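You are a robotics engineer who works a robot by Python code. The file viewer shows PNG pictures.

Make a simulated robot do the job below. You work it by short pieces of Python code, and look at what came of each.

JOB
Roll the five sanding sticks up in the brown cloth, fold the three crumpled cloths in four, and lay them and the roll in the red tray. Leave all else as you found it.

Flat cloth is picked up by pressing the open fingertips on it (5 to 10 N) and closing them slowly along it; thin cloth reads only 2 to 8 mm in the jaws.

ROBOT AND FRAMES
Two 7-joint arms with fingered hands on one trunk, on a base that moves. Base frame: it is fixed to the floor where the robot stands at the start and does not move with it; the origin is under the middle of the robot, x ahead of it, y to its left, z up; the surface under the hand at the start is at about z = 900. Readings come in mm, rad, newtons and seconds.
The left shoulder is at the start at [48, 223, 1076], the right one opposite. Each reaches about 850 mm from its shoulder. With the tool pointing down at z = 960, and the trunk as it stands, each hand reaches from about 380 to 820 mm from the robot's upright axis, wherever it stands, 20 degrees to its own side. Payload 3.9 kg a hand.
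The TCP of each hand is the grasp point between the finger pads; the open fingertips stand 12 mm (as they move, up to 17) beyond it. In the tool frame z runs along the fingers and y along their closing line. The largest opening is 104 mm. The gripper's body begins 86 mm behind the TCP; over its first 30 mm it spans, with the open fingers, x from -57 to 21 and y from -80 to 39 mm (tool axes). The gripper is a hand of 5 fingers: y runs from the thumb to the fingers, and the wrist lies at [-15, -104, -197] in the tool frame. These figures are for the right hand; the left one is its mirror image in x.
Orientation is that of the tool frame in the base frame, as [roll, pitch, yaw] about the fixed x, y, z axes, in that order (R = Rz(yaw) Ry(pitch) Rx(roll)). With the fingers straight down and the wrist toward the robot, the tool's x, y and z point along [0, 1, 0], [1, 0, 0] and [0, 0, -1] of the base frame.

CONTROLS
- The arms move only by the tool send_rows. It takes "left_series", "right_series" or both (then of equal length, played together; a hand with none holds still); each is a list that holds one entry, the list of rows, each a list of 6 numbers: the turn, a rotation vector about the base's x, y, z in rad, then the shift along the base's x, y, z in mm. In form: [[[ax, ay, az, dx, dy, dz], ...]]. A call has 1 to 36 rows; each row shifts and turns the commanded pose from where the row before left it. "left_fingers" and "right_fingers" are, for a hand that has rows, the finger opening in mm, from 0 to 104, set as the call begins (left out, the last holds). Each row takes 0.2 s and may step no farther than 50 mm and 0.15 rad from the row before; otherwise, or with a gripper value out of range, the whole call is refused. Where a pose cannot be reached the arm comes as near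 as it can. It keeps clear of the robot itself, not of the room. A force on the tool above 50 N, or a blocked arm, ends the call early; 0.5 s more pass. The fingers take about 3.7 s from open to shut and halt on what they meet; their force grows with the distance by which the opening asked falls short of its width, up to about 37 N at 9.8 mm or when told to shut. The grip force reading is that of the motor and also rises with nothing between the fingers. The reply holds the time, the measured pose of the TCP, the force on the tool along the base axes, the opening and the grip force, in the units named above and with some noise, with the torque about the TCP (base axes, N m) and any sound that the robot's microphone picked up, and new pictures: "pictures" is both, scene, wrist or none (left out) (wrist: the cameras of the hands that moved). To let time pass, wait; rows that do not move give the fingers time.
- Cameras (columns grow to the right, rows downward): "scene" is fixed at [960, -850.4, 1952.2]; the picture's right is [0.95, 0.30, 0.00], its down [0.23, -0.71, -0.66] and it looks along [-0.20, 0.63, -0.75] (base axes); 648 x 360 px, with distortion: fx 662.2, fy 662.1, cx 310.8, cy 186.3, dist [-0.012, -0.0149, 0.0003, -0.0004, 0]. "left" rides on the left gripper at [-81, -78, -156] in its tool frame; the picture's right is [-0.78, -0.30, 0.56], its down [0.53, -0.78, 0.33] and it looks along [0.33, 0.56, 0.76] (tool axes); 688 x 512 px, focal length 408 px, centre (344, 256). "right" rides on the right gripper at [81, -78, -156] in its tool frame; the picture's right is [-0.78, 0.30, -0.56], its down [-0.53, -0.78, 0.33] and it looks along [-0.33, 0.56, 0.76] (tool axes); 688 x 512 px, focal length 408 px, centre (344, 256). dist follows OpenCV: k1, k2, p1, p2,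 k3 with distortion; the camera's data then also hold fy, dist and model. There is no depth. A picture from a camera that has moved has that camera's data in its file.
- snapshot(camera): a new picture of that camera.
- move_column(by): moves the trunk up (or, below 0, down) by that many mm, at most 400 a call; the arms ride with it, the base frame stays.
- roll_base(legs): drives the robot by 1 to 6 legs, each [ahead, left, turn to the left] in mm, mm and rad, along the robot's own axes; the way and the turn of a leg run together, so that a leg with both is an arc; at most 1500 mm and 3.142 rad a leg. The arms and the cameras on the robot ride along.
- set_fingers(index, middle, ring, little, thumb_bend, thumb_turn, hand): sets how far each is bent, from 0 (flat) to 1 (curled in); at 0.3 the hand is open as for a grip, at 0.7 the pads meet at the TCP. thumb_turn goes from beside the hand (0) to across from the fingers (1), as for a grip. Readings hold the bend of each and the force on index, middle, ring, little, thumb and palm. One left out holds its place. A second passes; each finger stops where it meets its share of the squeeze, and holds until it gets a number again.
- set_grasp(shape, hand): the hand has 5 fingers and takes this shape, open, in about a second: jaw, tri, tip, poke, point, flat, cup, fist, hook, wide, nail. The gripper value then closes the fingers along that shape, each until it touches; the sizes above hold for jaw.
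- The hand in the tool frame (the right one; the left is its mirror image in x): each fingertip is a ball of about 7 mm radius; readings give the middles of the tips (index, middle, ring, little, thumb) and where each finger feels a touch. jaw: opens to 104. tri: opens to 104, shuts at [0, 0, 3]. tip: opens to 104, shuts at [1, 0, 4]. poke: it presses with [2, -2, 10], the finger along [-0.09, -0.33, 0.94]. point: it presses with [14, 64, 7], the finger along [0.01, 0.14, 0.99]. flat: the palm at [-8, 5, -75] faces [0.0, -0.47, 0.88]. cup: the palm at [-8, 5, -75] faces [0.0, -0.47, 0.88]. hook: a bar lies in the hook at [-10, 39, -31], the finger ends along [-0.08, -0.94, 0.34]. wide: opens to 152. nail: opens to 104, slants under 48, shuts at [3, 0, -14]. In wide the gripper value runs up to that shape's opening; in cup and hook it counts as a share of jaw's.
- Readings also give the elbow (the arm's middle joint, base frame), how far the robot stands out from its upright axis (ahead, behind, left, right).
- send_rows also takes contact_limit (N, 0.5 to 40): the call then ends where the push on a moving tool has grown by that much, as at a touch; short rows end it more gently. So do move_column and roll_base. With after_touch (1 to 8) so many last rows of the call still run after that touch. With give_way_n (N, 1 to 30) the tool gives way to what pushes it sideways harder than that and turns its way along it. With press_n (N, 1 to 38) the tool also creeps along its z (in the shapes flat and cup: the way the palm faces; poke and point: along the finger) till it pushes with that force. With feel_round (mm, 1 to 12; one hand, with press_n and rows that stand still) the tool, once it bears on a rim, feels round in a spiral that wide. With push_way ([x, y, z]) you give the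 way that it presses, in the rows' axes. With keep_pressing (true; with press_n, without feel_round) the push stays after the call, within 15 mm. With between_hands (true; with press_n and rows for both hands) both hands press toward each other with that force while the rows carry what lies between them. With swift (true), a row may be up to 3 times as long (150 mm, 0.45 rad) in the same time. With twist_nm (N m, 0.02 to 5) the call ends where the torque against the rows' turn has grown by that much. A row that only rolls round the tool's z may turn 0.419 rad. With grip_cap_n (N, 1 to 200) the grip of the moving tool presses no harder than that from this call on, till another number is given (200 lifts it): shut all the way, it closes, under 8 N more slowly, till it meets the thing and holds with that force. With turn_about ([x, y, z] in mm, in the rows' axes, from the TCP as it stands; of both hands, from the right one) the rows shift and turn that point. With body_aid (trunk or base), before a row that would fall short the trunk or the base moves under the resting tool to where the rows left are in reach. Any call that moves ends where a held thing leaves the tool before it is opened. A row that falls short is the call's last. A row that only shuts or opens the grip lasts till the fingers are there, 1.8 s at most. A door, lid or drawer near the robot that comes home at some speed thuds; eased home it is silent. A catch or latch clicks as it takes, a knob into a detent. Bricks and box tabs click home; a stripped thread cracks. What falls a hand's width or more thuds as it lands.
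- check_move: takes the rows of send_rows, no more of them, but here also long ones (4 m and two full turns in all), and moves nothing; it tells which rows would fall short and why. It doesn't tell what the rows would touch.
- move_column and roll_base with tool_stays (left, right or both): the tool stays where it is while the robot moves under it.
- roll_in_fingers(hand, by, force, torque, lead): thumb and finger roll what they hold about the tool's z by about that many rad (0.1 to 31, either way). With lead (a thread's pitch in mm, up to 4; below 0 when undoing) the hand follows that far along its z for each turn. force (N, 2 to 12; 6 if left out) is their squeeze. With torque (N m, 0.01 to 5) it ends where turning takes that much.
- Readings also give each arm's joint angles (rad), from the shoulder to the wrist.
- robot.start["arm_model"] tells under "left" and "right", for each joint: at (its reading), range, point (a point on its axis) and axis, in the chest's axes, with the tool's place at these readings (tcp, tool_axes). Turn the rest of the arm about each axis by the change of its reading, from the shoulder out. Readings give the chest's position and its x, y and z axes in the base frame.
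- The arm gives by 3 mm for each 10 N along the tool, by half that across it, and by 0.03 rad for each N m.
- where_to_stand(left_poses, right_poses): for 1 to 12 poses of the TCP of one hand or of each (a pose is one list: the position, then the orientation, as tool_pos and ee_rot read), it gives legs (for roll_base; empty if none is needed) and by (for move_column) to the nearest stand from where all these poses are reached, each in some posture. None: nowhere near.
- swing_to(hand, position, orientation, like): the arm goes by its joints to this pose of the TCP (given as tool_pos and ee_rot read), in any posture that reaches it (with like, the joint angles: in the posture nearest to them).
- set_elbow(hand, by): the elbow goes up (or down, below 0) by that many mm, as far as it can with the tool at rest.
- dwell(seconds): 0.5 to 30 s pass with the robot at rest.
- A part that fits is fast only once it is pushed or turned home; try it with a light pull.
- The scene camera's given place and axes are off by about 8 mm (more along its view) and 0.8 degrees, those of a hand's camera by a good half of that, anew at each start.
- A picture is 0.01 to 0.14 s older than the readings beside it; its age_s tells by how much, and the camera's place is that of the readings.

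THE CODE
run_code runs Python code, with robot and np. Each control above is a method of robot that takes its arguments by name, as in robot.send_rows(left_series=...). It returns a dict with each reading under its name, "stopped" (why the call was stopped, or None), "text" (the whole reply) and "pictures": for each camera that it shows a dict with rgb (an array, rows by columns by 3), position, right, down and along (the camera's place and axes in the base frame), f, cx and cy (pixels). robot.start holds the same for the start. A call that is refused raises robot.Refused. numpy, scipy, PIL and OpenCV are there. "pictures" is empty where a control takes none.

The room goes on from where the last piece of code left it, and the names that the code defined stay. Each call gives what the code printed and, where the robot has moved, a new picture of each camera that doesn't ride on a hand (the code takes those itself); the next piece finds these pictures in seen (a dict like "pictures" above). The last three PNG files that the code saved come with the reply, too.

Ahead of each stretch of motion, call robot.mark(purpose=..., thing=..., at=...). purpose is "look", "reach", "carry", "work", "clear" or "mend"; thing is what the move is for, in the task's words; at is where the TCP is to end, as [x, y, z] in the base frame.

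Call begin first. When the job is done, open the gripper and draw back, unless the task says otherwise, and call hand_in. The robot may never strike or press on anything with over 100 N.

Request:
begin()

```text
The code runs in /workdir/runs/start0.
time_s: 0.0
left_tool_pos: [5.2, 95.6, 425.7]
left_ee_rot: [-2.311, 0.297, 2.256]
left_contact_force: [0.0, 0.0, 0.0]
left_moment: [0.0, 0.0, 0.0]
left_width: 103.8
left_finger_force: 0.0
left_shape: jaw
left_bend: [0.3, 0.3, 0.3, 0.3, 0.3, 0.97]
left_finger forces: [0.0, 0.1, 0.1, 0.1, 0.0, 0.0]
left_fingertips: [[-6.2, 58.8, 3.0], [10.6, 59.1, 4.0], [29.0, 59.9, 0.3], [42.9, 57.2, -18.8], [0.7, -58.5, 2.3]]
left_joint angles: [-0.71, 0.115, -0.18, 1.66, 0.408, -0.74, 0.565]
left_elbow: [-182.0, 257.0, 846.0]
right_tool_pos: [462.2, -170.2, 1026.5]
right_ee_rot: [3.142, -0.002, 1.573]
right_contact_force: [0.0, 0.0, 0.0]
right_moment: [0.0, 0.0, 0.0]
right_width: 103.6
right_finger_force: 0.0
right_shape: jaw
right_bend: [0.3, 0.3, 0.3, 0.3, 0.3, 0.97]
right_finger forces: [0.0, 0.0, 0.0, 0.1, 0.0, 0.1]
right_fingertips: [[5.9, 58.0, 3.7], [-11.0, 59.2, 3.8], [-28.2, 59.2, -0.4], [-43.6, 56.1, -18.8], [-0.3, -58.2, 1.8]]
right_joint angles: [1.611, 0.754, -0.916, 2.112, -1.981, 1.901, -2.028]
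right_elbow: [298.0, -436.0, 1065.0]
trunk travel left (down, up): [-198.0, 193.0]
robot x, y, heading: [-4.9, -0.1, 0.003]
stands out: [540.0, 420.0, 310.0, 510.0]
chest position: [8.0, -0.6, 1081.1]
chest axes: [[0.9911, 0.0001, -0.1332], [0.0, 1.0, 0.0006], [0.1332, -0.0006, 0.9911]]
at 0 s; pictures: scene
```

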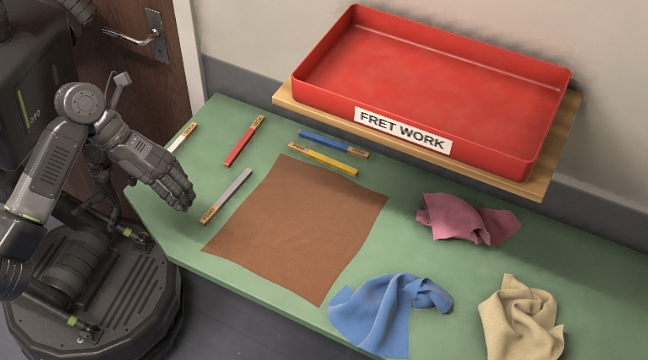

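```python
import numpy as np, cv2, json
from PIL import Image
print(robot.start.keys())
for k,v in robot.start.items():
    if k not in('pictures','text'): print(k, v)
p=robot.start['pictures']
for k,v in p.items():
    print(k,{a:(b if a!='rgb' else b.shape) for a,b in v.items()})
s=robot.snapshot(camera='scene')
im=s['pictures']['scene']['rgb']
Image.fromarray(im).resize((1944,1080),Image.LANCZOS).save('scene0.png')
for c in ['right','left']:
    s=robot.snapshot(camera=c)
    v=s['pictures'][c]
    print(c,{a:(b if a!='rgb' else b.shape) for a,b in v.items()})
    Image.fromarray(v['rgb']).save(c+'0.png')
```

```text
dict_keys(['stopped', 'text', 'time_s', 'left_tool_pos', 'left_ee_rot', 'left_contact_force', 'left_moment', 'left_width', 'left_finger_force', 'left_shape', 'left_bend', 'left_finger forces', 'left_fingertips', 'left_joint angles', 'left_elbow', 'right_tool_pos', 'right_ee_rot', 'right_contact_force', 'right_moment', 'right_width', 'right_finger_force', 'right_shape', 'right_bend', 'right_finger forces', 'right_fingertips', 'right_joint angles', 'right_elbow', 'trunk travel left (down, up)', 'robot x, y, heading', 'stands out', 'chest position', 'chest axes', 'pictures', 'arm_model'])
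stopped None
time_s 0.0
left_tool_pos [5.2, 95.6, 425.7]
left_ee_rot [-2.311, 0.297, 2.256]
left_contact_force [0.0, 0.0, 0.0]
left_moment [0.0, 0.0, 0.0]
left_width 103.8
left_finger_force 0.0
left_shape jaw
left_bend [0.3, 0.3, 0.3, 0.3, 0.3, 0.97]
left_finger forces [0.0, 0.1, 0.1, 0.1, 0.0, 0.0]
left_fingertips [[-6.2, 58.8, 3.0], [10.6, 59.1, 4.0], [29.0, 59.9, 0.3], [42.9, 57.2, -18.8], [0.7, -58.5, 2.3]]
left_joint angles [-0.71, 0.115, -0.18, 1.66, 0.408, -0.74, 0.565]
left_elbow [-182.0, 257.0, 846.0]
right_tool_pos [462.2, -170.2, 1026.5]
right_ee_rot [3.142, -0.002, 1.573]
right_contact_force [0.0, 0.0, 0.0]
right_moment [0.0, 0.0, 0.0]
right_width 103.6
right_finger_force 0.0
right_shape jaw
right_bend [0.3, 0.3, 0.3, 0.3, 0.3, 0.97]
right_finger forces [0.0, 0.0, 0.0, 0.1, 0.0, 0.1]
right_fingertips [[5.9, 58.0, 3.7], [-11.0, 59.2, 3.8], [-28.2, 59.2, -0.4], [-43.6, 56.1, -18.8], [-0.3, -58.2, 1.8]]
right_joint angles [1.611, 0.754, -0.916, 2.112, -1.981, 1.901, -2.028]
right_elbow [298.0, -436.0, 1065.0]
trunk travel left (down, up) [-198.0, 193.0]
robot x, y, heading [-4.9, -0.1, 0.003]
stands out [540.0, 420.0, 310.0, 510.0]
chest position [8.0, -0.6, 1081.1]
chest axes [[0.9911, 0.0001, -0.1332], [0.0, 1.0, 0.0006], [0.1332, -0.0006, 0.9911]]
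arm_model {'left': {'at': [-0.71105, 0.11519, -0.18047, 1.65894, 0.40893, -0.7395, 0.56601], 'range': [[-1.15192, 2.96706], [-0.40143, 2.56563], [-2.56563, 2.56563], [0.03491, 2.51327], [-2.86234, 2.86234], [-2.00713, 2.00713], [-3.00197, 3.00197]], 'point': [[40.8, 154.2, 0.6], [40.8, 223.7, 0.6], [-23.0, 234.9, -73.4], [-157.2, 257.6, -259.0], [-92.8, 241.4, -332.2], [68.8, 202.7, -453.4], [77.8, 183.9, -504.3]], 'axis': [[-0.0001, -1.0, 0.0006], [0.7571, -0.0004, -0.6533], [0.6489, -0.1145, 0.7522], [-0.2098, -0.9772, 0.0323], [-0.7857, 0.1882, 0.5893], [0.0389, -0.9357, 0.3507], [-0.1643, 0.3402, 0.9259]], 'slides': [False, False, False, False, False, False, False], 'tcp': [84.8, 96.1, -649.4], 'tool_axes': [[-0.5614, 0.7396, -0.3713], [0.7466, 0.2591, -0.6127], [-0.3569, -0.6212, -0.6977]]}, 'right': {'at': [1.61094, 0.75398, -0.91612, 2.1122, -1.98112, 1.90014, -2.02877], 'range': [[-1.15192, 2.96706], [-0.40143, 2.56563], [-2.56563, 2.56563], [0.03491, 2.51327], [-2.86234, 2.86234], [-2.00713, 2.00713], [-3.00197, 3.00197]], 'point': [[40.8, -152.9, 0.8], [40.7, -222.4, 0.8], [112.3, -289.7, 3.7], [289.7, -435.1, 22.9], [314.3, -358.8, 80.7], [328.5, -184.2, 188.5], [367.1, -184.2, 149.4]], 'axis': [[-0.0001, -1.0, 0.0006], [0.0394, -0.0006, -0.9992], [0.7284, -0.6845, 0.0291], [-0.4477, -0.4434, 0.7765], [0.0691, 0.8487, 0.5244], [-0.6389, 0.4414, -0.6301], [0.7026, 0.0013, -0.7116]], 'slides': [False, False, False, False, False, False, False], 'tcp': [458.2, -169.0, 6.9], 'tool_axes': [[-0.0015, 1.0, 0.0003], [0.9911, 0.0015, 0.1329], [0.1329, 0.0005, -0.9911]]}}
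scene {'position': array([ 960. , -850.4, 1952.2]), 'right': array([0.9533, 0.3021, 0.    ]), 'down': array([ 0.2265, -0.7147, -0.6617]), 'along': array([-0.1999,  0.6308, -0.7497]), 'f': 662.2, 'cx': 310.8, 'cy': 186.3, 'fy': 662.1, 'dist': array([-0.012 , -0.0149,  0.0003, -0.0004,  0.    ]), 'model': 'radial', 'age_s': 0.036, 'rgb': (360, 648, 3)}
right {'position': array([ 383.7,  -90.7, 1182.8]), 'right': array([ 0.2965, -0.7769,  0.5554]), 'down': array([-0.7761, -0.535 , -0.334 ]), 'along': array([ 0.5565, -0.332 , -0.7616]), 'f': 408.5, 'cx': 344.0, 'cy': 256.0, 'age_s': 0.024, 'rgb': (512, 688, 3)}
left {'position': array([ 73.4, 111. , 605.4]), 'right': array([ 0.0262, -0.9967,  0.0767]), 'down': array([-0.9841, -0.0123,  0.1771]), 'along': array([-0.1755, -0.0802, -0.9812]), 'f': 408.5, 'cx': 344.0, 'cy': 256.0, 'age_s': 0.015, 'rgb': (512, 688, 3)}
right {'position': array([ 383.7,  -90.7, 1182.8]), 'right': array([ 0.2965, -0.7769,  0.5554]), 'down': array([-0.7761, -0.535 , -0.334 ]), 'along': array([ 0.5565, -0.332 , -0.7616]), 'f': 408.5, 'cx': 344.0, 'cy': 256.0, 'age_s': 0.024, 'rgb': (512, 688, 3)}
left {'position': array([ 73.4, 111. , 605.4]), 'right': array([ 0.0262, -0.9967,  0.0767]), 'down': array([-0.9841, -0.0123,  0.1771]), 'along': array([-0.1755, -0.0802, -0.9812]), 'f': 408.5, 'cx': 344.0, 'cy': 256.0, 'age_s': 0.015, 'rgb': (512, 688, 3)}
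at 0 s; pictures: scene0.png, right0.png, left0.png
```

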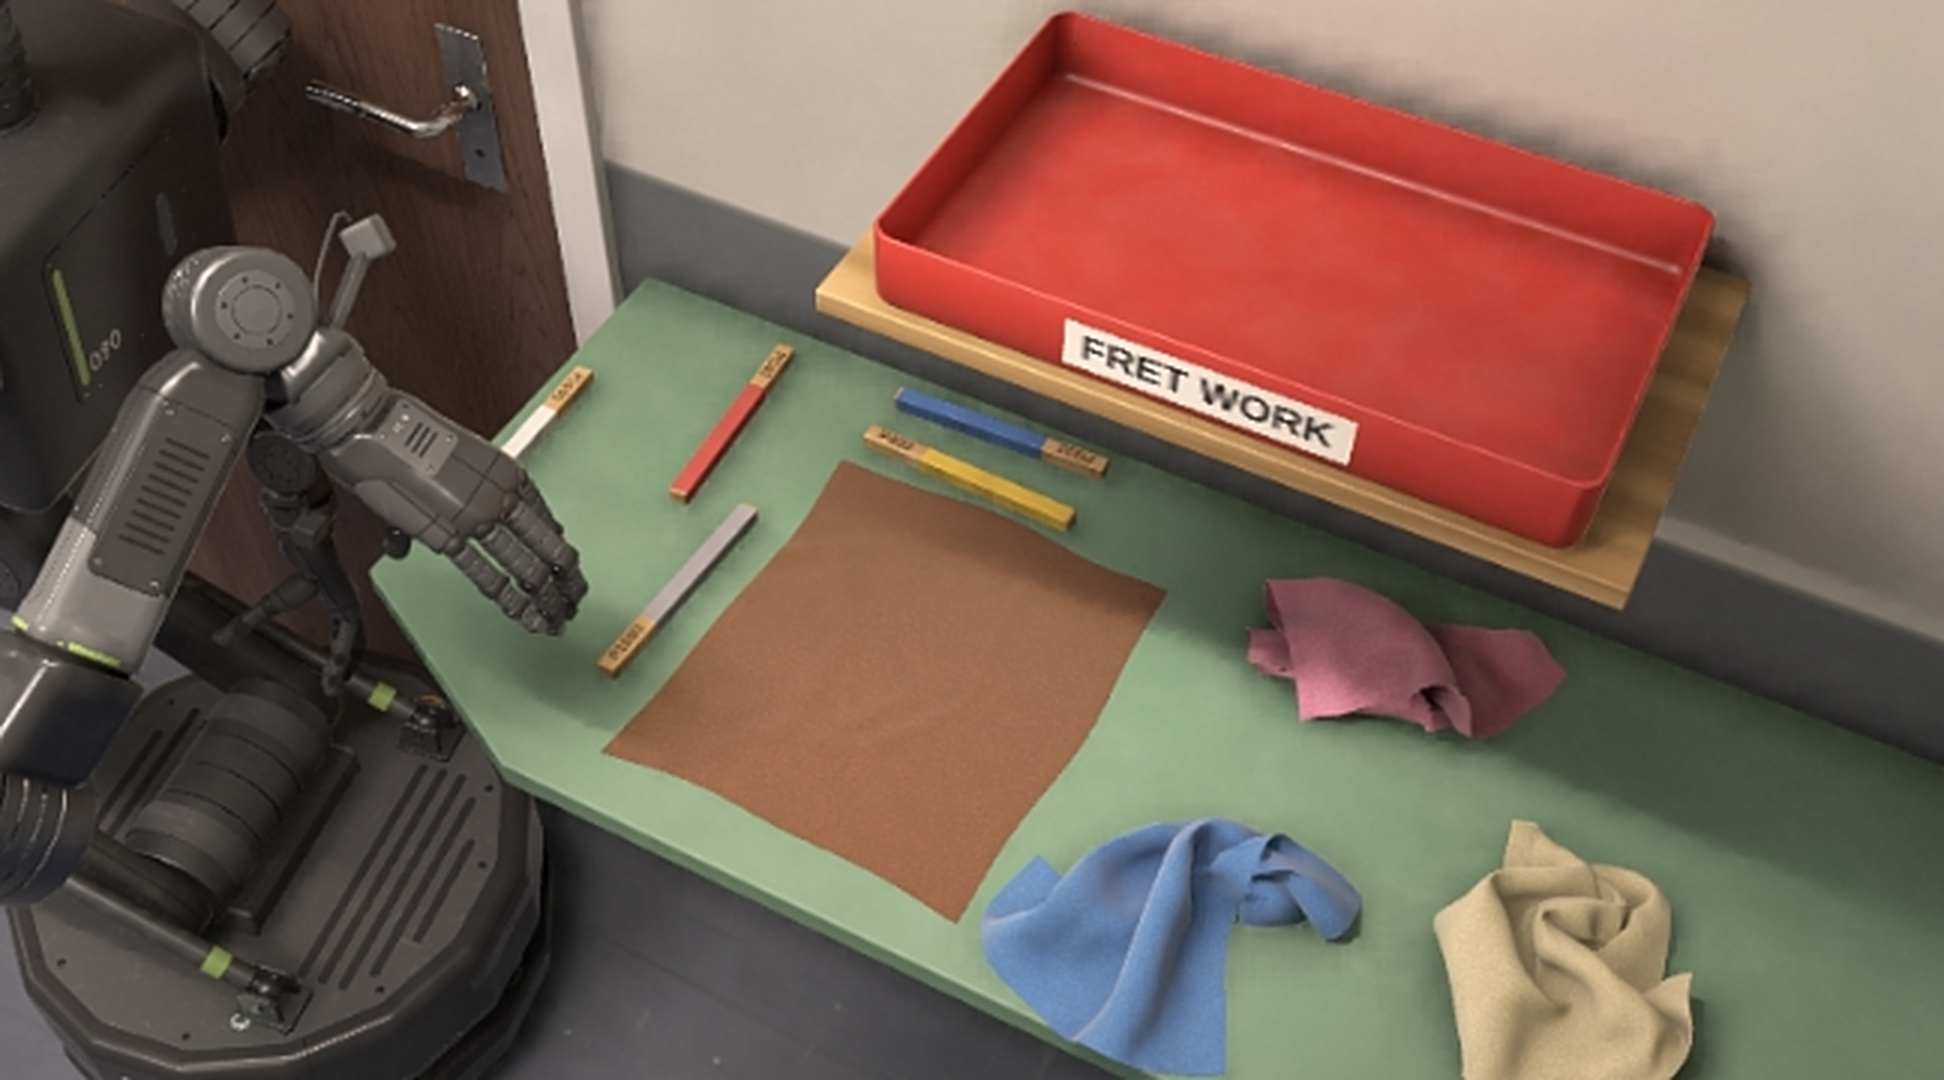

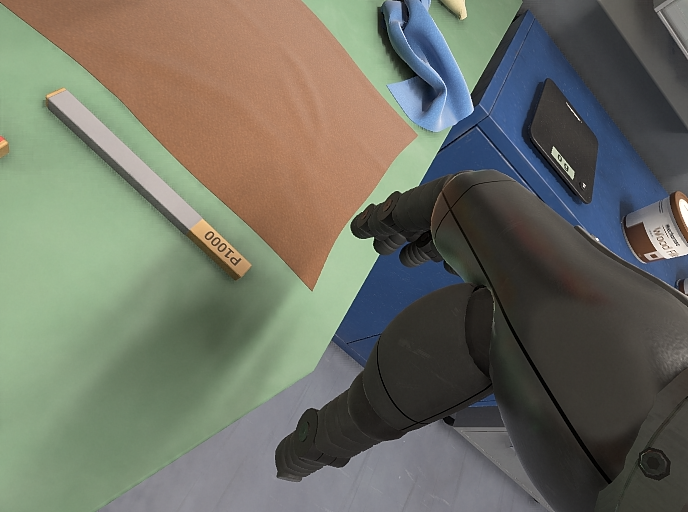

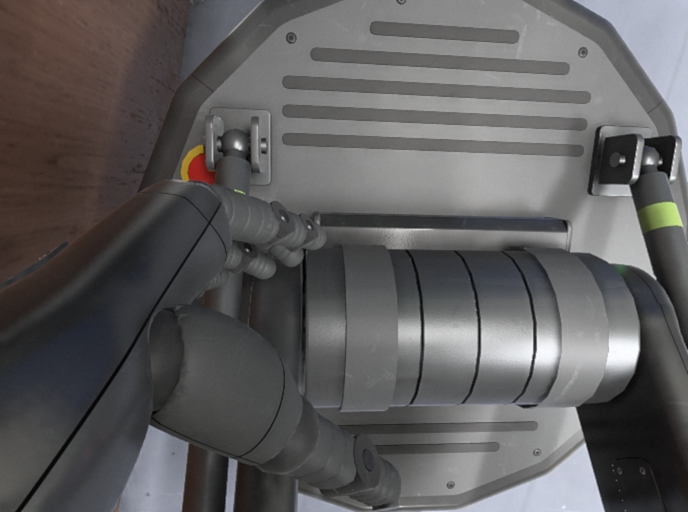

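```python
from scipy.spatial.transform import Rotation as Rot
from PIL import ImageDraw
def ray(cam,u,v):
    f=cam['f']; fy=cam.get('fy',f)
    if cam.get('dist') is not None:
        K=np.array([[f,0,cam['cx']],[0,fy,cam['cy']],[0,0,1.]])
        x,y=cv2.undistortPoints(np.array([[[u,v]]],float),K,np.array(cam['dist'],float))[0,0]
    else:
        x=(u-cam['cx'])/f; y=(v-cam['cy'])/fy
    d=np.array(cam['along'])+x*np.array(cam['right'])+y*np.array(cam['down'])
    return d/np.linalg.norm(d)
def px2w(cam,u,v,z):
    d=ray(cam,u,v); o=np.array(cam['position'])
    return o+d*(z-o[2])/d[2]
def w2px(cam,P):
    P=np.asarray(P,float); q=P-np.array(cam['position'])
    zc=q@np.array(cam['along']); x=(q@np.array(cam['right']))/zc; y=(q@np.array(cam['down']))/zc
    if cam.get('dist') is not None:
        k1,k2,p1,p2,k3=cam['dist']; r2=x*x+y*y
        g=1+k1*r2+k2*r2*r2+k3*r2**3
        x,y=x*g+2*p1*x*y+p2*(r2+2*x*x), y*g+p1*(r2+2*y*y)+2*p2*x*y
    u=cam['f']*x+cam['cx']; v=cam.get('fy',cam['f'])*y+cam['cy']
    u=np.where(zc>1,u,-1e4); v=np.where(zc>1,v,-1e4)
    return np.stack([u,v],-1)
def tri(obs):
    A=np.zeros((3,3)); b=np.zeros(3)
    for cam,u,v in obs:
        d=ray(cam,u,v); M=np.eye(3)-np.outer(d,d); A+=M; b+=M@np.array(cam['position'])
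    P=np.linalg.solve(A,b)
    res=[np.linalg.norm(np.cross(P-np.array(c['position']),ray(c,u,v))) for c,u,v in obs]
    return P,res
def ortho(cam,x0,x1,y0,y1,z,s=1.5,grid=50,name=None):
    # picture: right=+x, up=+y
    xs=x0+(np.arange(int((x1-x0)*s))+.5)/s; ys=y1-(np.arange(int((y1-y0)*s))+.5)/s
    X,Y=np.meshgrid(xs,ys); P=np.stack([X,Y,np.full_like(X,z)],-1)
    uv=w2px(cam,P).astype(np.float32)
    im=cv2.remap(cam['rgb'],uv[...,0],uv[...,1],cv2.INTER_CUBIC)
    I=Image.fromarray(im)
    if grid:
        d=ImageDraw.Draw(I,'RGBA')
        for x in range(int(np.ceil(x0/grid))*grid,int(x1),grid):
            d.line([((x-x0)*s,0),((x-x0)*s,I.size[1])],fill=(255,255,255,70)); d.text(((x-x0)*s+2,2),str(x),fill=(255,255,0))
        for y in range(int(np.ceil(y0/grid))*grid,int(y1),grid):
            d.line([(0,(y1-y)*s),(I.size[0],(y1-y)*s)],fill=(255,255,255,70)); d.text((2,(y1-y)*s+2),str(y),fill=(255,255,0))
    if name: I.save(name)
    return I
sc0=robot.snapshot(camera='scene')['pictures']['scene']
r0=robot.snapshot(camera='right')['pictures']['right']
for n,a,b in [('brown corner near-left',(603/3-.33,750/3-.33),(313,291)),('brown corner near right',(958/3-.33,923/3-.33),(417,135)),('table corner',(500/3-.33,770/3-.33),(316,368)),('stick end',(610/3-.33,672/3-.33),(246,270))]:
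    print(n,tri([(sc0,*a),(r0,*b)]))
ortho(sc0,150,1600,-500,600,900,1.2,name='o1.png')
ortho(r0,300,1400,-700,200,900,1.2,name='o2.png')
```

```text
brown corner near-left (array([ 532.06165485, -194.9912213 ,  914.93950821]), [np.float64(2.636436375605032), np.float64(2.636436375604901)])
brown corner near right (array([ 786.13743362, -243.89974518,  910.14270714]), [np.float64(3.5529763369964997), np.float64(3.5529763369965015)])
table corner (array([ 477.28455204, -224.69917349,  910.56343907]), [np.float64(6.5877353573726465), np.float64(6.587735357372494)])
stick end (array([ 513.55346194, -139.69433022,  922.17391795]), [np.float64(2.705543847027744), np.float64(2.7055438470276973)])
at 0 s; pictures: o1.png, o2.png
```

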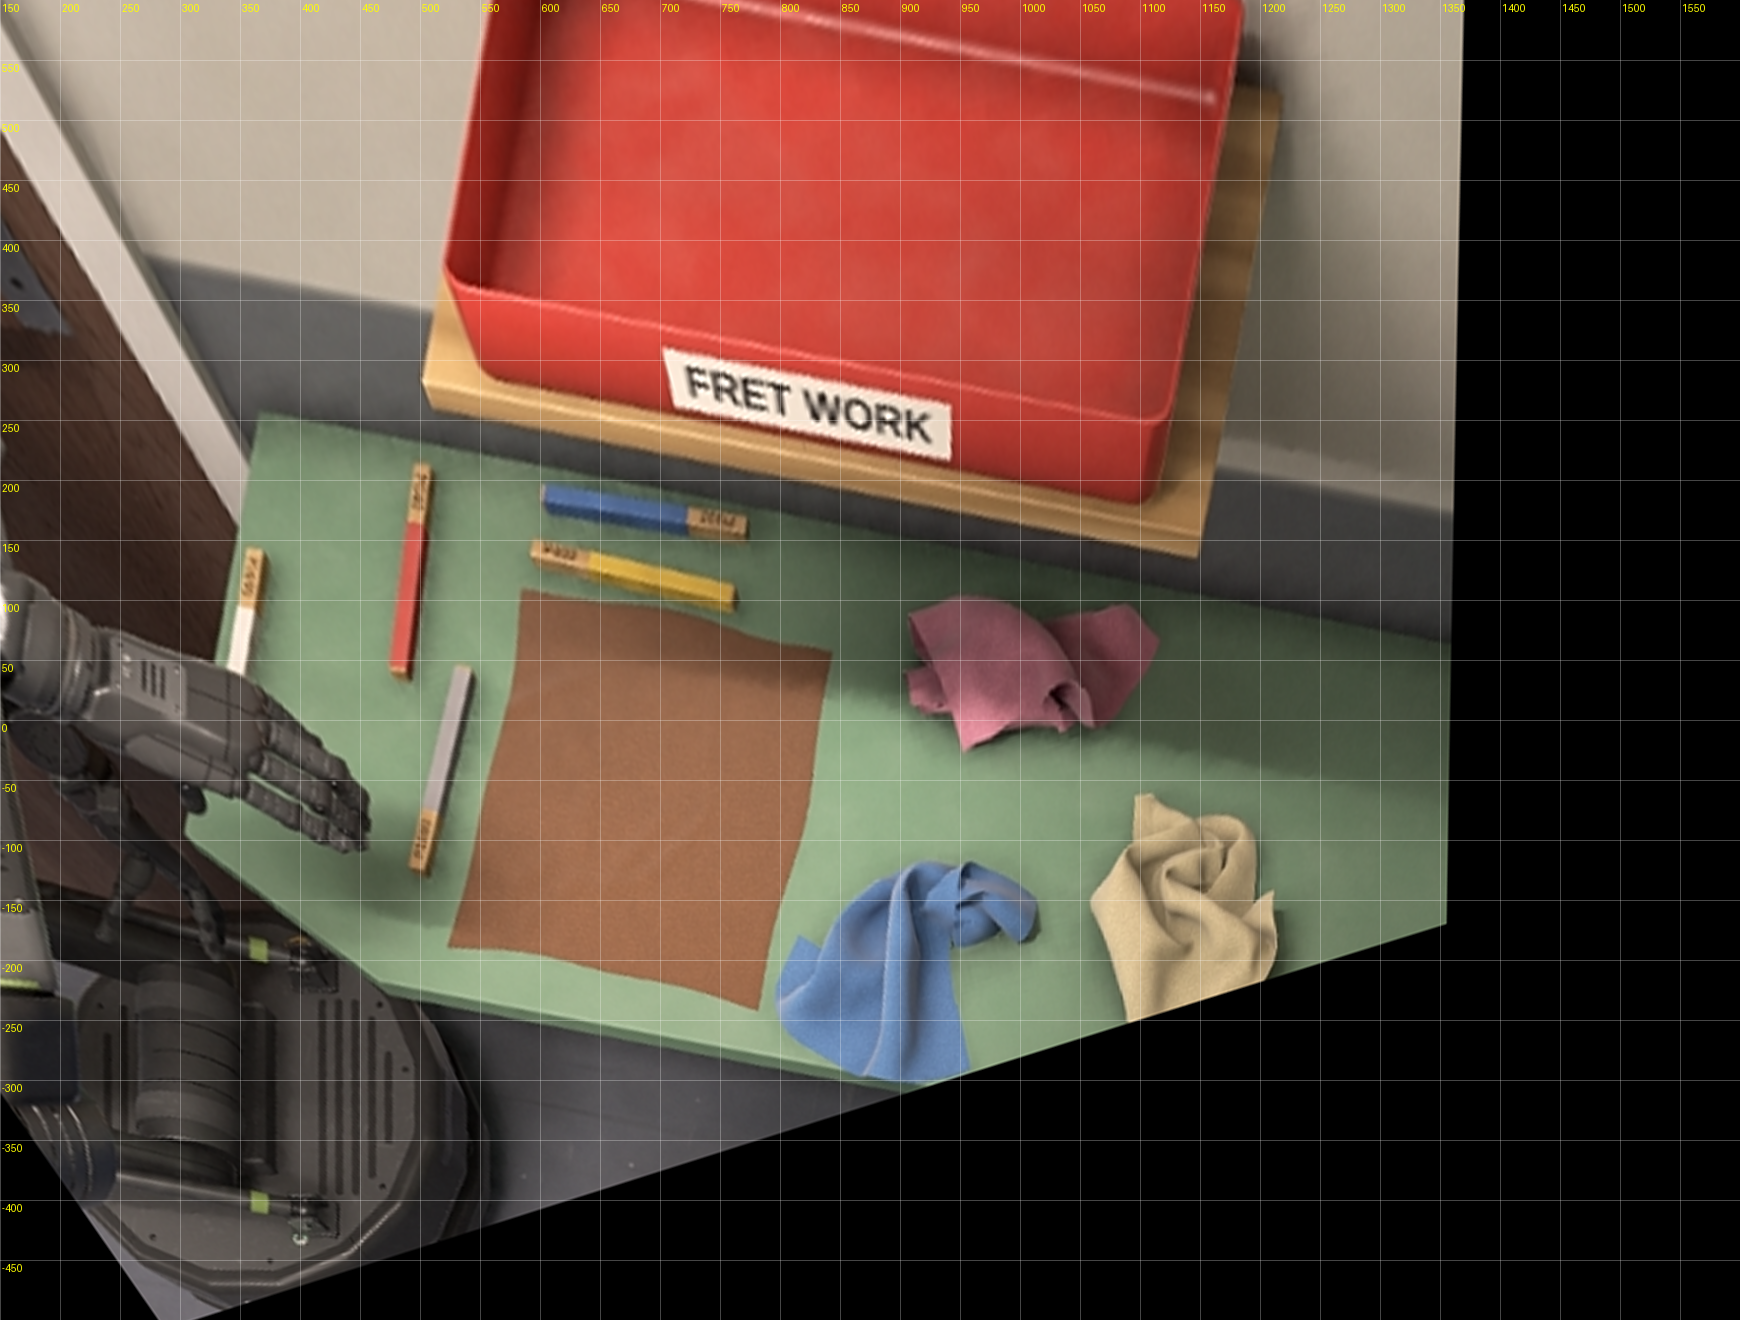

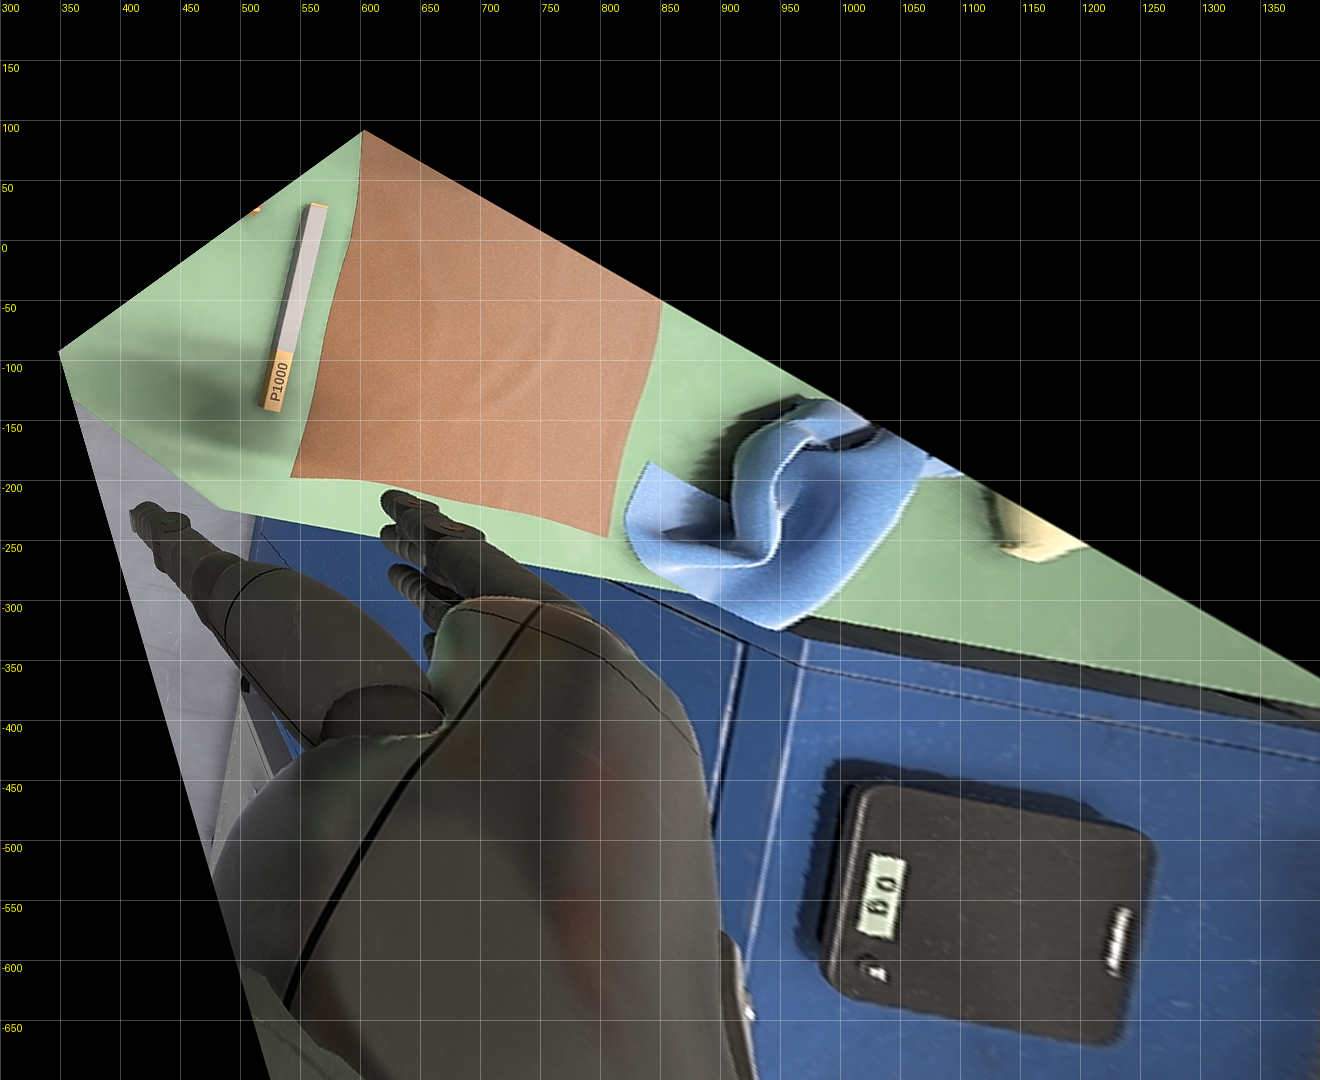

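```python
def S(u,v): return ((u+.5)/3-.5,(v+.5)/3-.5)
A=px2w(sc0,*S(650,279),905); B=px2w(sc0,*S(1940,762),905)
print('back edge',A,B)
ex=(B-A)/np.linalg.norm(B-A); ey=np.array([-ex[1],ex[0],0]); print(ex,np.degrees(np.arctan2(ex[1],ex[0])))
print('front',px2w(sc0,*S(500,770),905),px2w(sc0,*S(1150,1072),905),px2w(sc0,*S(369,570),905))
def onplane(cam,uv,P0,n):
    d=ray(cam,*uv); o=np.array(cam['position']); return o+d*((P0-o)@n)/(d@n)
def T(P): P=np.array(P)-A*[1,1,0]; return np.round([P@ex,P@ey,P[2]])
for off in [0,10,20]:
    c=onplane(sc0,S(1748,285),A+off*ey,ey); print('shelf back right',c,T(c))
    z=c[2]
    for n,uv in [('fl',(817,290)),('fr',(1632,588))]:
        P=px2w(sc0,*S(*uv),z); print(n,P,T(P))
    for n,uv in [('tray bot fl',(880,300)),('tray bot fr',(1578,545))]:
        P=px2w(sc0,*S(*uv),z); print(n,P,T(P))
    for n,uv in [('tray top fl',(872,225)),('tray top fr',(1605,495)),('bl',(1060,8)),('br',(1720,210))]:
        P=px2w(sc0,*S(*uv),z+65); print(n,P,T(P))
print('floor things')
for n,uv in [('cab floor corner',(333,341)),('cab floor edge',(366,368)),('cab floor edge2',(446,420)),('grey',(443,423)),('grey2',(530,505))]:
    P=px2w(r0,*uv,0); print(n,P,T(P))
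print('robot',T([0,0,0]))
Image.fromarray(r0['rgb']).resize((1720,1280),Image.LANCZOS).save('r0b.png')
```

```text
back edge [372.62033205 249.06932696 905.        ] [1355.45788859   61.40858205  905.        ]
[ 0.98225514 -0.18754954  0.        ] -10.809812605058113
front [ 469.44304505 -225.38487737  905.        ] [ 917.46761948 -305.03128992  905.        ] [306.71310797 -97.67676049 905.        ]
shelf back right [1139.44749511  102.65311028 1218.43110415] [ 781.   -0. 1218.]
fl [ 641.30099237  -60.47833788 1218.43110415] [ 322. -254. 1218.]
fr [1094.61528295 -147.46493158 1218.43110415] [ 784. -254. 1218.]
tray bot fl [ 677.63077484  -57.83436211 1218.43110415] [ 357. -244. 1218.]
tray bot fr [1066.68861008 -126.79015479 1218.43110415] [ 752. -239. 1218.]
tray top fl [ 679.55693461  -72.68652481 1283.43110415] [ 362. -258. 1283.]
tray top fr [1066.19814015 -155.41303276 1283.43110415] [ 757. -267. 1283.]
bl [ 721.07862413  153.41385831 1283.43110415] [ 360.  -29. 1283.]
br [1106.72273791   76.74809911 1283.43110415] [ 753.  -32. 1283.]
shelf back right [1141.29785726  112.48046062 1210.86488992] [ 781.   10. 1211.]
fl [ 638.01474655  -52.33310775 1210.86488992] [ 317. -246. 1211.]
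fr [1096.00336041 -140.21665852 1210.86488992] [ 784. -247. 1211.]
tray bot fl [ 674.7191414   -49.66186878 1210.86488992] [ 353. -237. 1211.]
tray bot fr [1067.78872333 -119.328695   1210.86488992] [ 752. -231. 1211.]
tray top fl [ 676.38410118  -63.88775023 1275.86488992] [ 357. -250. 1276.]
tray top fr [1067.39962826 -147.55019656 1275.86488992] [ 757. -259. 1276.]
bl [ 718.37555237  164.77065248 1275.86488992] [ 355.  -18. 1276.]
br [1108.38270696   87.23752406 1275.86488992] [ 753.  -21. 1276.]
shelf back right [1143.14821941  122.30781096 1203.29867569] [ 781.   20. 1203.]
fl [ 634.72850073  -44.18787761 1203.29867569] [ 312. -239. 1203.]
fr [1097.39143788 -132.96838547 1203.29867569] [ 784. -239. 1203.]
tray bot fl [ 671.80750797  -41.48937545 1203.29867569] [ 348. -229. 1203.]
tray bot fr [1068.88883657 -111.86723522 1203.29867569] [ 752. -224. 1203.]
tray top fl [ 673.21126775  -55.08897564 1268.29867569] [ 352. -242. 1268.]
tray top fr [1068.60111638 -139.68736036 1268.29867569] [ 757. -251. 1268.]
bl [ 715.67248061  176.12744665 1268.29867569] [ 351.   -7. 1268.]
br [1110.04267601   97.72694901 1268.29867569] [ 753.  -10. 1268.]
floor things
cab floor corner [ 924.7704334 -681.2259382    0.       ] [ 717. -810.    0.]
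cab floor edge [ 900.4630574  -838.54764992    0.        ] [ 722. -969.    0.]
cab floor edge2 [  882.05396781 -1248.12959887     0.        ] [  781. -1375.     0.]
grey [  865.5884127  -1235.47643105     0.        ] [  763. -1366.     0.]
grey2 [  746.41702186 -1770.90857145     0.        ] [  746. -1914.     0.]
robot [-319. -315.    0.]
at 0 s; pictures: r0b.png
```

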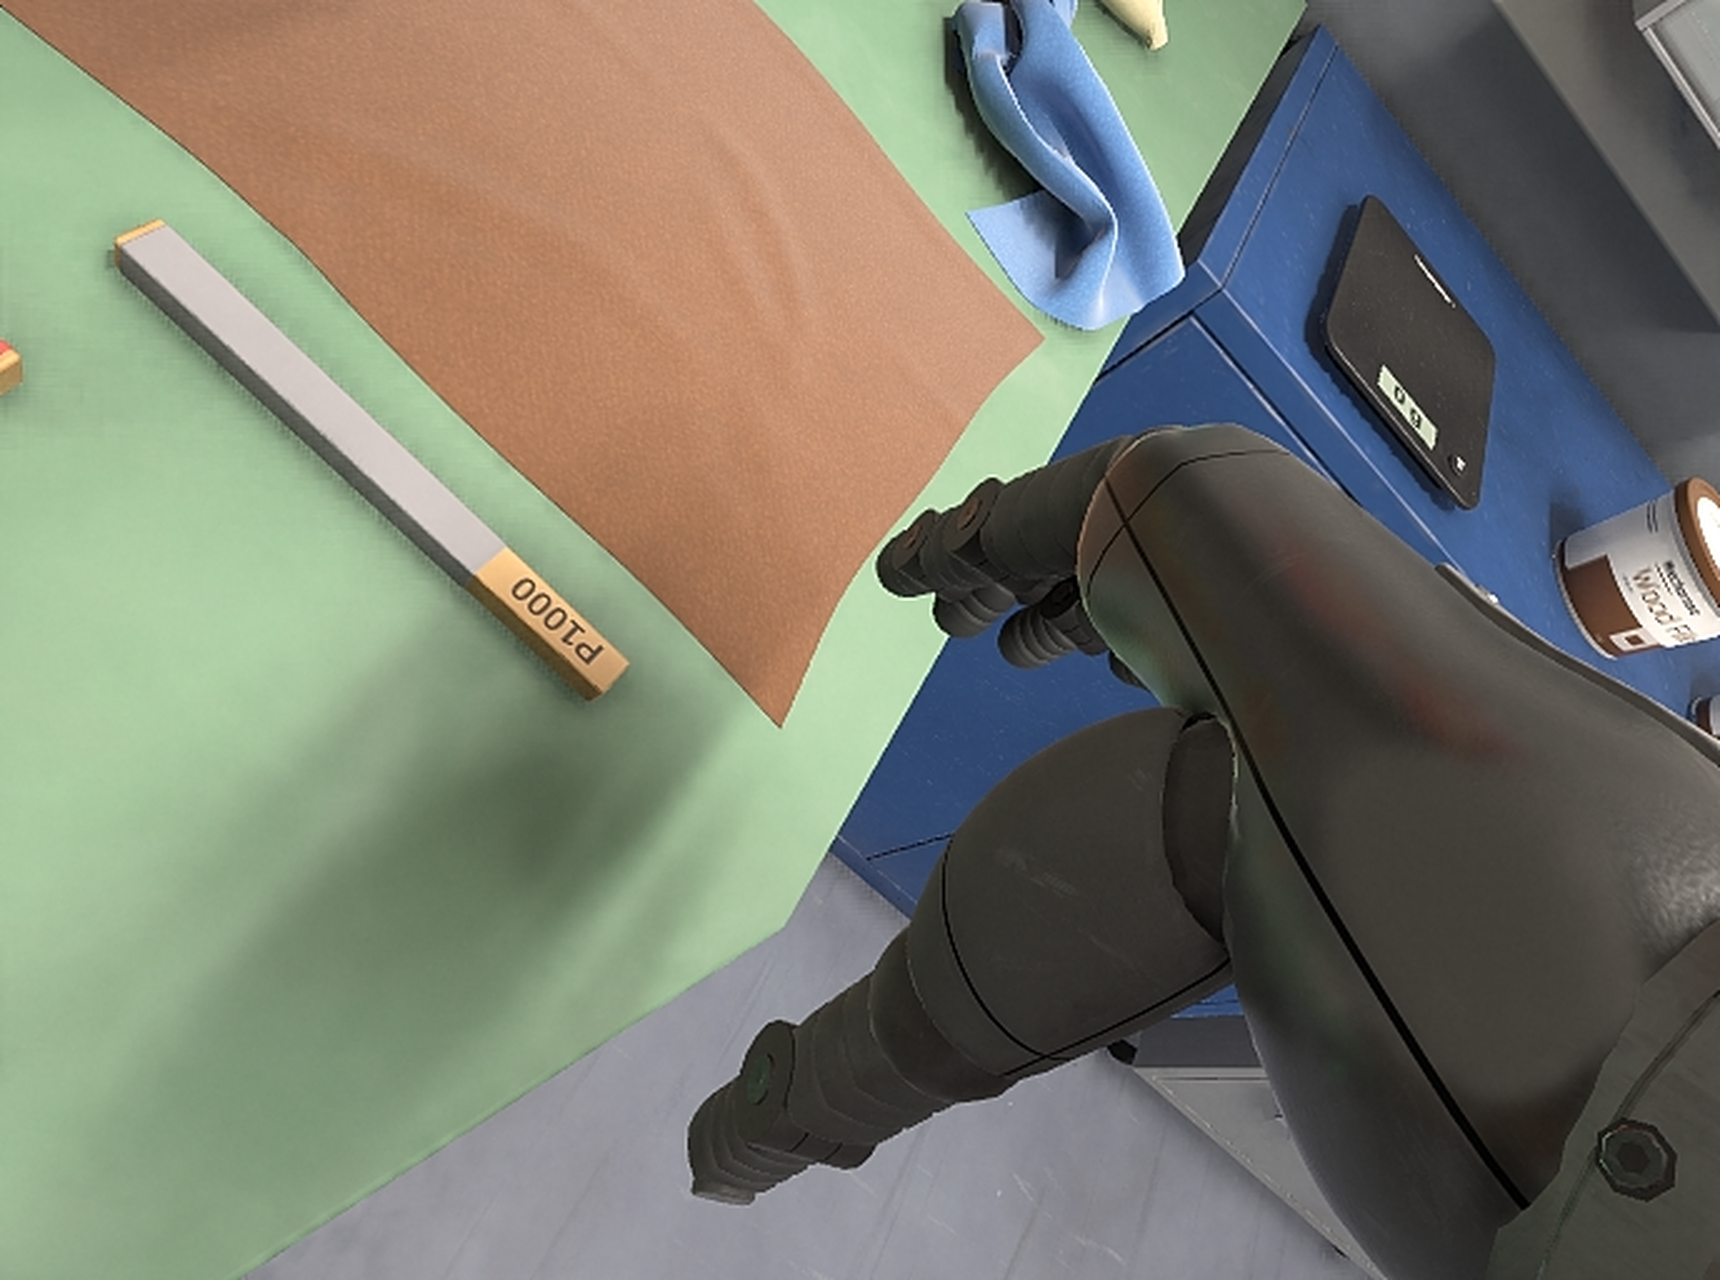

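```python
TA=np.array([372.6,249.1,0]); th0=np.radians(-10.8)
RT=Rot.from_euler('z',th0).as_matrix()
def W(X,Y=None,Z=None):
    P=np.array([X,Y,Z],float) if Y is not None else np.asarray(X,float)
    return P@RT.T+TA
def Tb(P): return (np.asarray(P,float)-TA)@RT
def orthoT(cam,x0,x1,y0,y1,z,s=1.5,grid=50,name=None,gain=1):
    xs=x0+(np.arange(int((x1-x0)*s))+.5)/s; ys=y1-(np.arange(int((y1-y0)*s))+.5)/s
    X,Y=np.meshgrid(xs,ys); P=W(np.stack([X,Y,np.full_like(X,z)],-1))
    uv=w2px(cam,P).astype(np.float32)
    im=cv2.remap(cam['rgb'],uv[...,0],uv[...,1],cv2.INTER_CUBIC)
    if gain!=1: im=np.clip(im.astype(float)*gain,0,255).astype(np.uint8)
    I=Image.fromarray(im)
    if grid:
        d=ImageDraw.Draw(I,'RGBA')
        for x in range(int(np.ceil(x0/grid))*grid,int(x1),grid):
            d.line([((x-x0)*s,0),((x-x0)*s,I.size[1])],fill=(255,255,255,60)); d.text(((x-x0)*s+2,2),str(x),fill=(255,255,0))
        for y in range(int(np.ceil(y0/grid))*grid,int(y1),grid):
            d.line([(0,(y1-y)*s),(I.size[0],(y1-y)*s)],fill=(255,255,255,60)); d.text((2,(y1-y)*s+2),str(y),fill=(255,255,0))
    if name: I.save(name)
    return I
def hcat(ims,name):
    Wd=sum(i.size[0] for i in ims); H=max(i.size[1] for i in ims); o=Image.new('RGB',(Wd,H)); x=0
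    for i in ims: o.paste(i,(x,0)); x+=i.size[0]
    o.save(name)
l0=robot.snapshot(camera='left')['pictures']['left']
hcat([orthoT(c,-1000,1000,-1800,200,0,.25,200) for c in (sc0,r0,l0)],'floor.png')
orthoT(sc0,-50,1050,-500,50,905,1.3,name='o1.png')
print('can',Tb(px2w(r0,635,245,895)),'scale',Tb(px2w(r0,560,140,905)), 'table end',Tb(px2w(r0,522,3,905)))
print([m for m in dir(robot) if not m.startswith('_')])
```

```text
can [ 830.72752892 -902.38947965  895.        ] scale [ 839.92191649 -633.61003783  905.        ] table end [1148.76940811 -433.51645537  905.        ]
['Refused', 'start']
at 0 s; pictures: floor.png, o1.png
```

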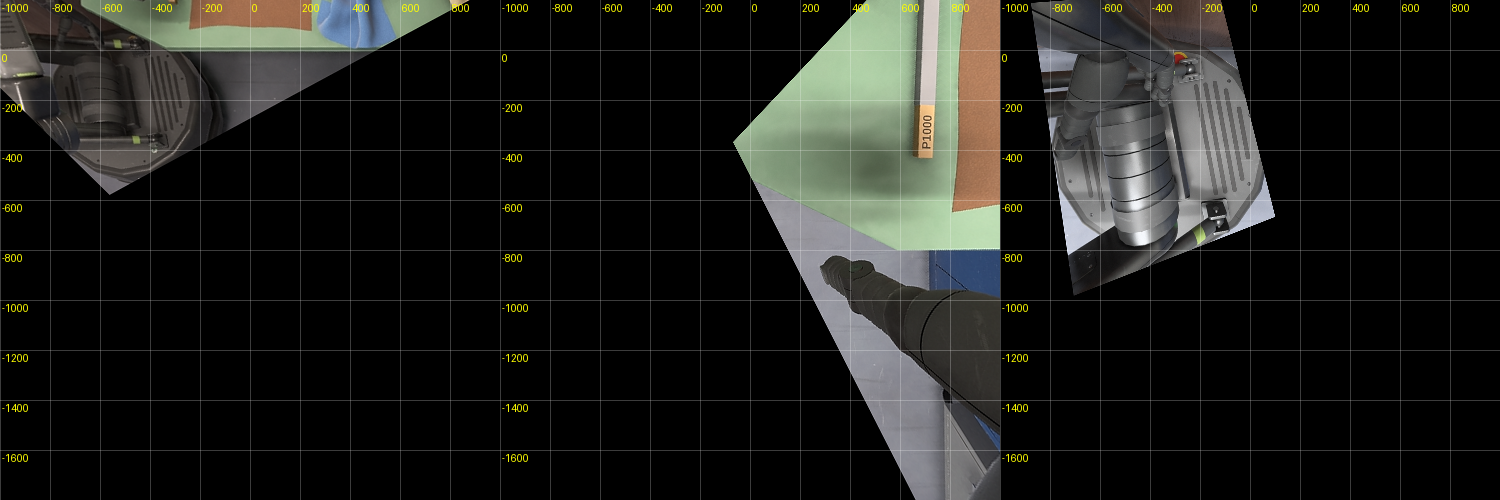

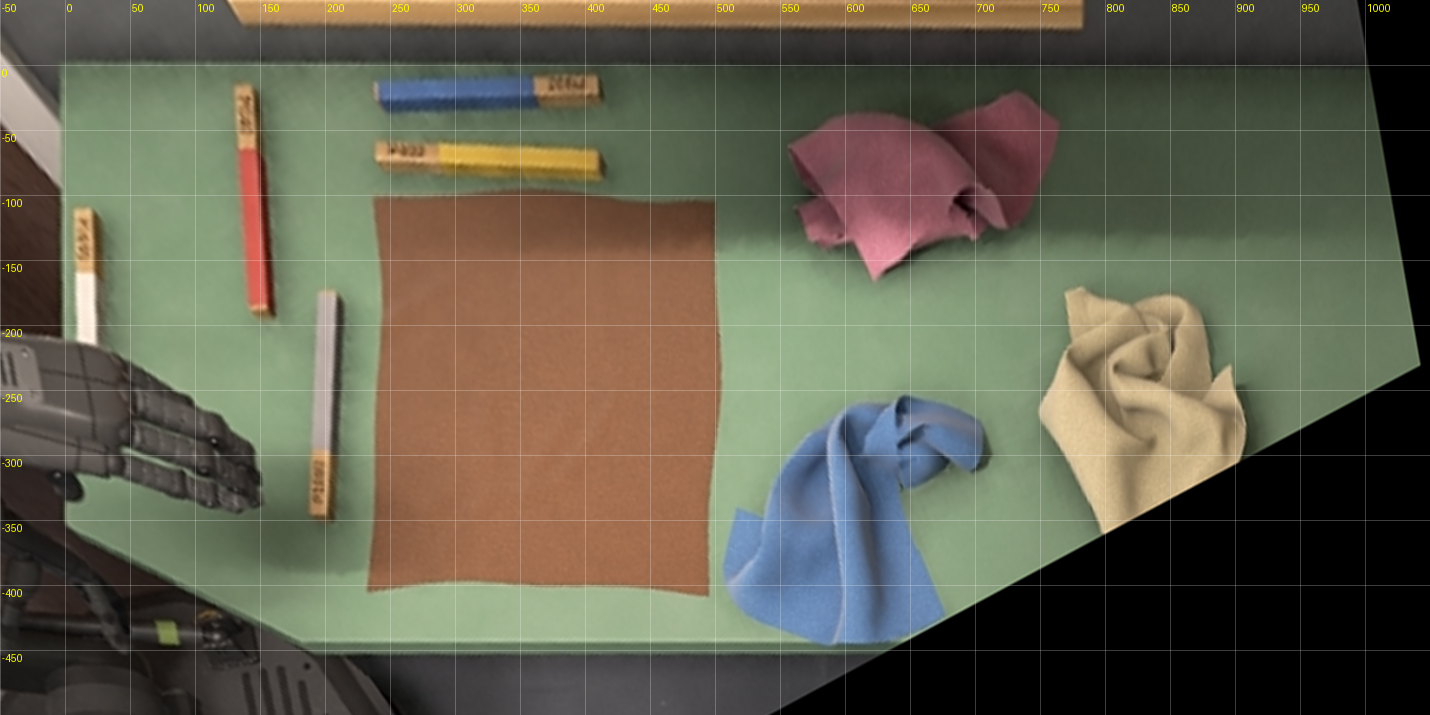

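```python
last=robot.start
def upd(r):
    global last
    last=r; return r
def basepose(r=None):
    r=r or last; x,y,h=r['robot x, y, heading']; P=Tb([x,y,0]); return np.array([P[0],P[1],h-th0])
def leg(a,b):
    d=np.array(b[:2])-np.array(a[:2]); c,s=np.cos(a[2]),np.sin(a[2]); d=np.array([c*d[0]+s*d[1],-s*d[0]+c*d[1]]); w=b[2]-a[2]
    if abs(w)<1e-6: return [float(d[0]),float(d[1]),0.]
    V=np.array([[np.sin(w),-(1-np.cos(w))],[1-np.cos(w),np.sin(w)]])/w
    u=np.linalg.solve(V,d); return [float(u[0]),float(u[1]),float(w)]
a=basepose(); b=np.array([-200,-770,np.radians(35)])
L=leg(a,b); print(a,L)
robot.mark(purpose='reach',thing='sanding sticks',at=W(280,-640,1026).tolist())
r=upd(robot.roll_base(legs=[L])); print(r['text']); print(basepose())
r1=robot.snapshot(camera='right')['pictures']['right']; l1=robot.snapshot(camera='left')['pictures']['left']
hcat([Image.fromarray(l1['rgb']),Image.fromarray(r1['rgb'])],'h.png')
```

```text
[-3.24118014e+02 -3.15522429e+02  1.91495559e-01] [-63.67837499755469, -470.2998712460608, 0.41936967898262767]
time_s: 3.3
left_tool_pos: [0.4, -374.0, 425.9]
left_ee_rot: [-2.313, 0.297, 2.679]
left_contact_force: [0.2, 0.0, 0.0]
left_moment: [0.0, 0.01, -0.02]
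left_width: 103.8
left_finger_force: 0.1
left_shape: jaw
left_bend: [0.3, 0.3, 0.3, 0.3, 0.3, 0.97]
left_finger forces: [0.0, 0.0, 0.1, 0.1, 0.1, 0.0]
left_fingertips: [[-6.2, 58.8, 3.0], [10.6, 59.1, 4.0], [29.0, 59.9, 0.3], [42.9, 57.2, -18.8], [0.7, -58.5, 2.3]]
left_joint angles: [-0.712, 0.115, -0.18, 1.66, 0.407, -0.74, 0.567]
left_elbow: [-237.0, -304.0, 846.0]
right_tool_pos: [526.1, -429.3, 1026.7]
right_ee_rot: [3.14, -0.004, 1.995]
right_contact_force: [-0.1, 0.0, 0.1]
right_moment: [0.0, -0.02, -0.01]
right_width: 103.6
right_finger_force: 0.1
right_shape: jaw
right_bend: [0.3, 0.3, 0.3, 0.3, 0.3, 0.97]
right_finger forces: [0.0, 0.1, 0.0, 0.0, 0.0, 0.1]
right_fingertips: [[5.9, 58.0, 3.7], [-11.0, 59.2, 3.8], [-28.2, 59.2, -0.4], [-43.6, 56.1, -18.8], [-0.3, -58.2, 1.8]]
right_joint angles: [1.611, 0.756, -0.916, 2.114, -1.981, 1.899, -2.028]
right_elbow: [485.0, -739.0, 1065.0]
trunk travel left (down, up): [-198.0, 193.0]
robot x, y, heading: [33.9, -464.2, 0.422]
stands out: [540.0, 420.0, 310.0, 510.0]
chest position: [42.3, -461.0, 1081.1]
chest axes: [[0.9037, 0.4069, -0.1331], [-0.4104, 0.9119, 0.001], [0.1218, 0.0537, 0.9911]]
[-1.99041600e+02 -7.64131547e+02  6.10495559e-01]
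at 3 s; pictures: scene, h.png
```

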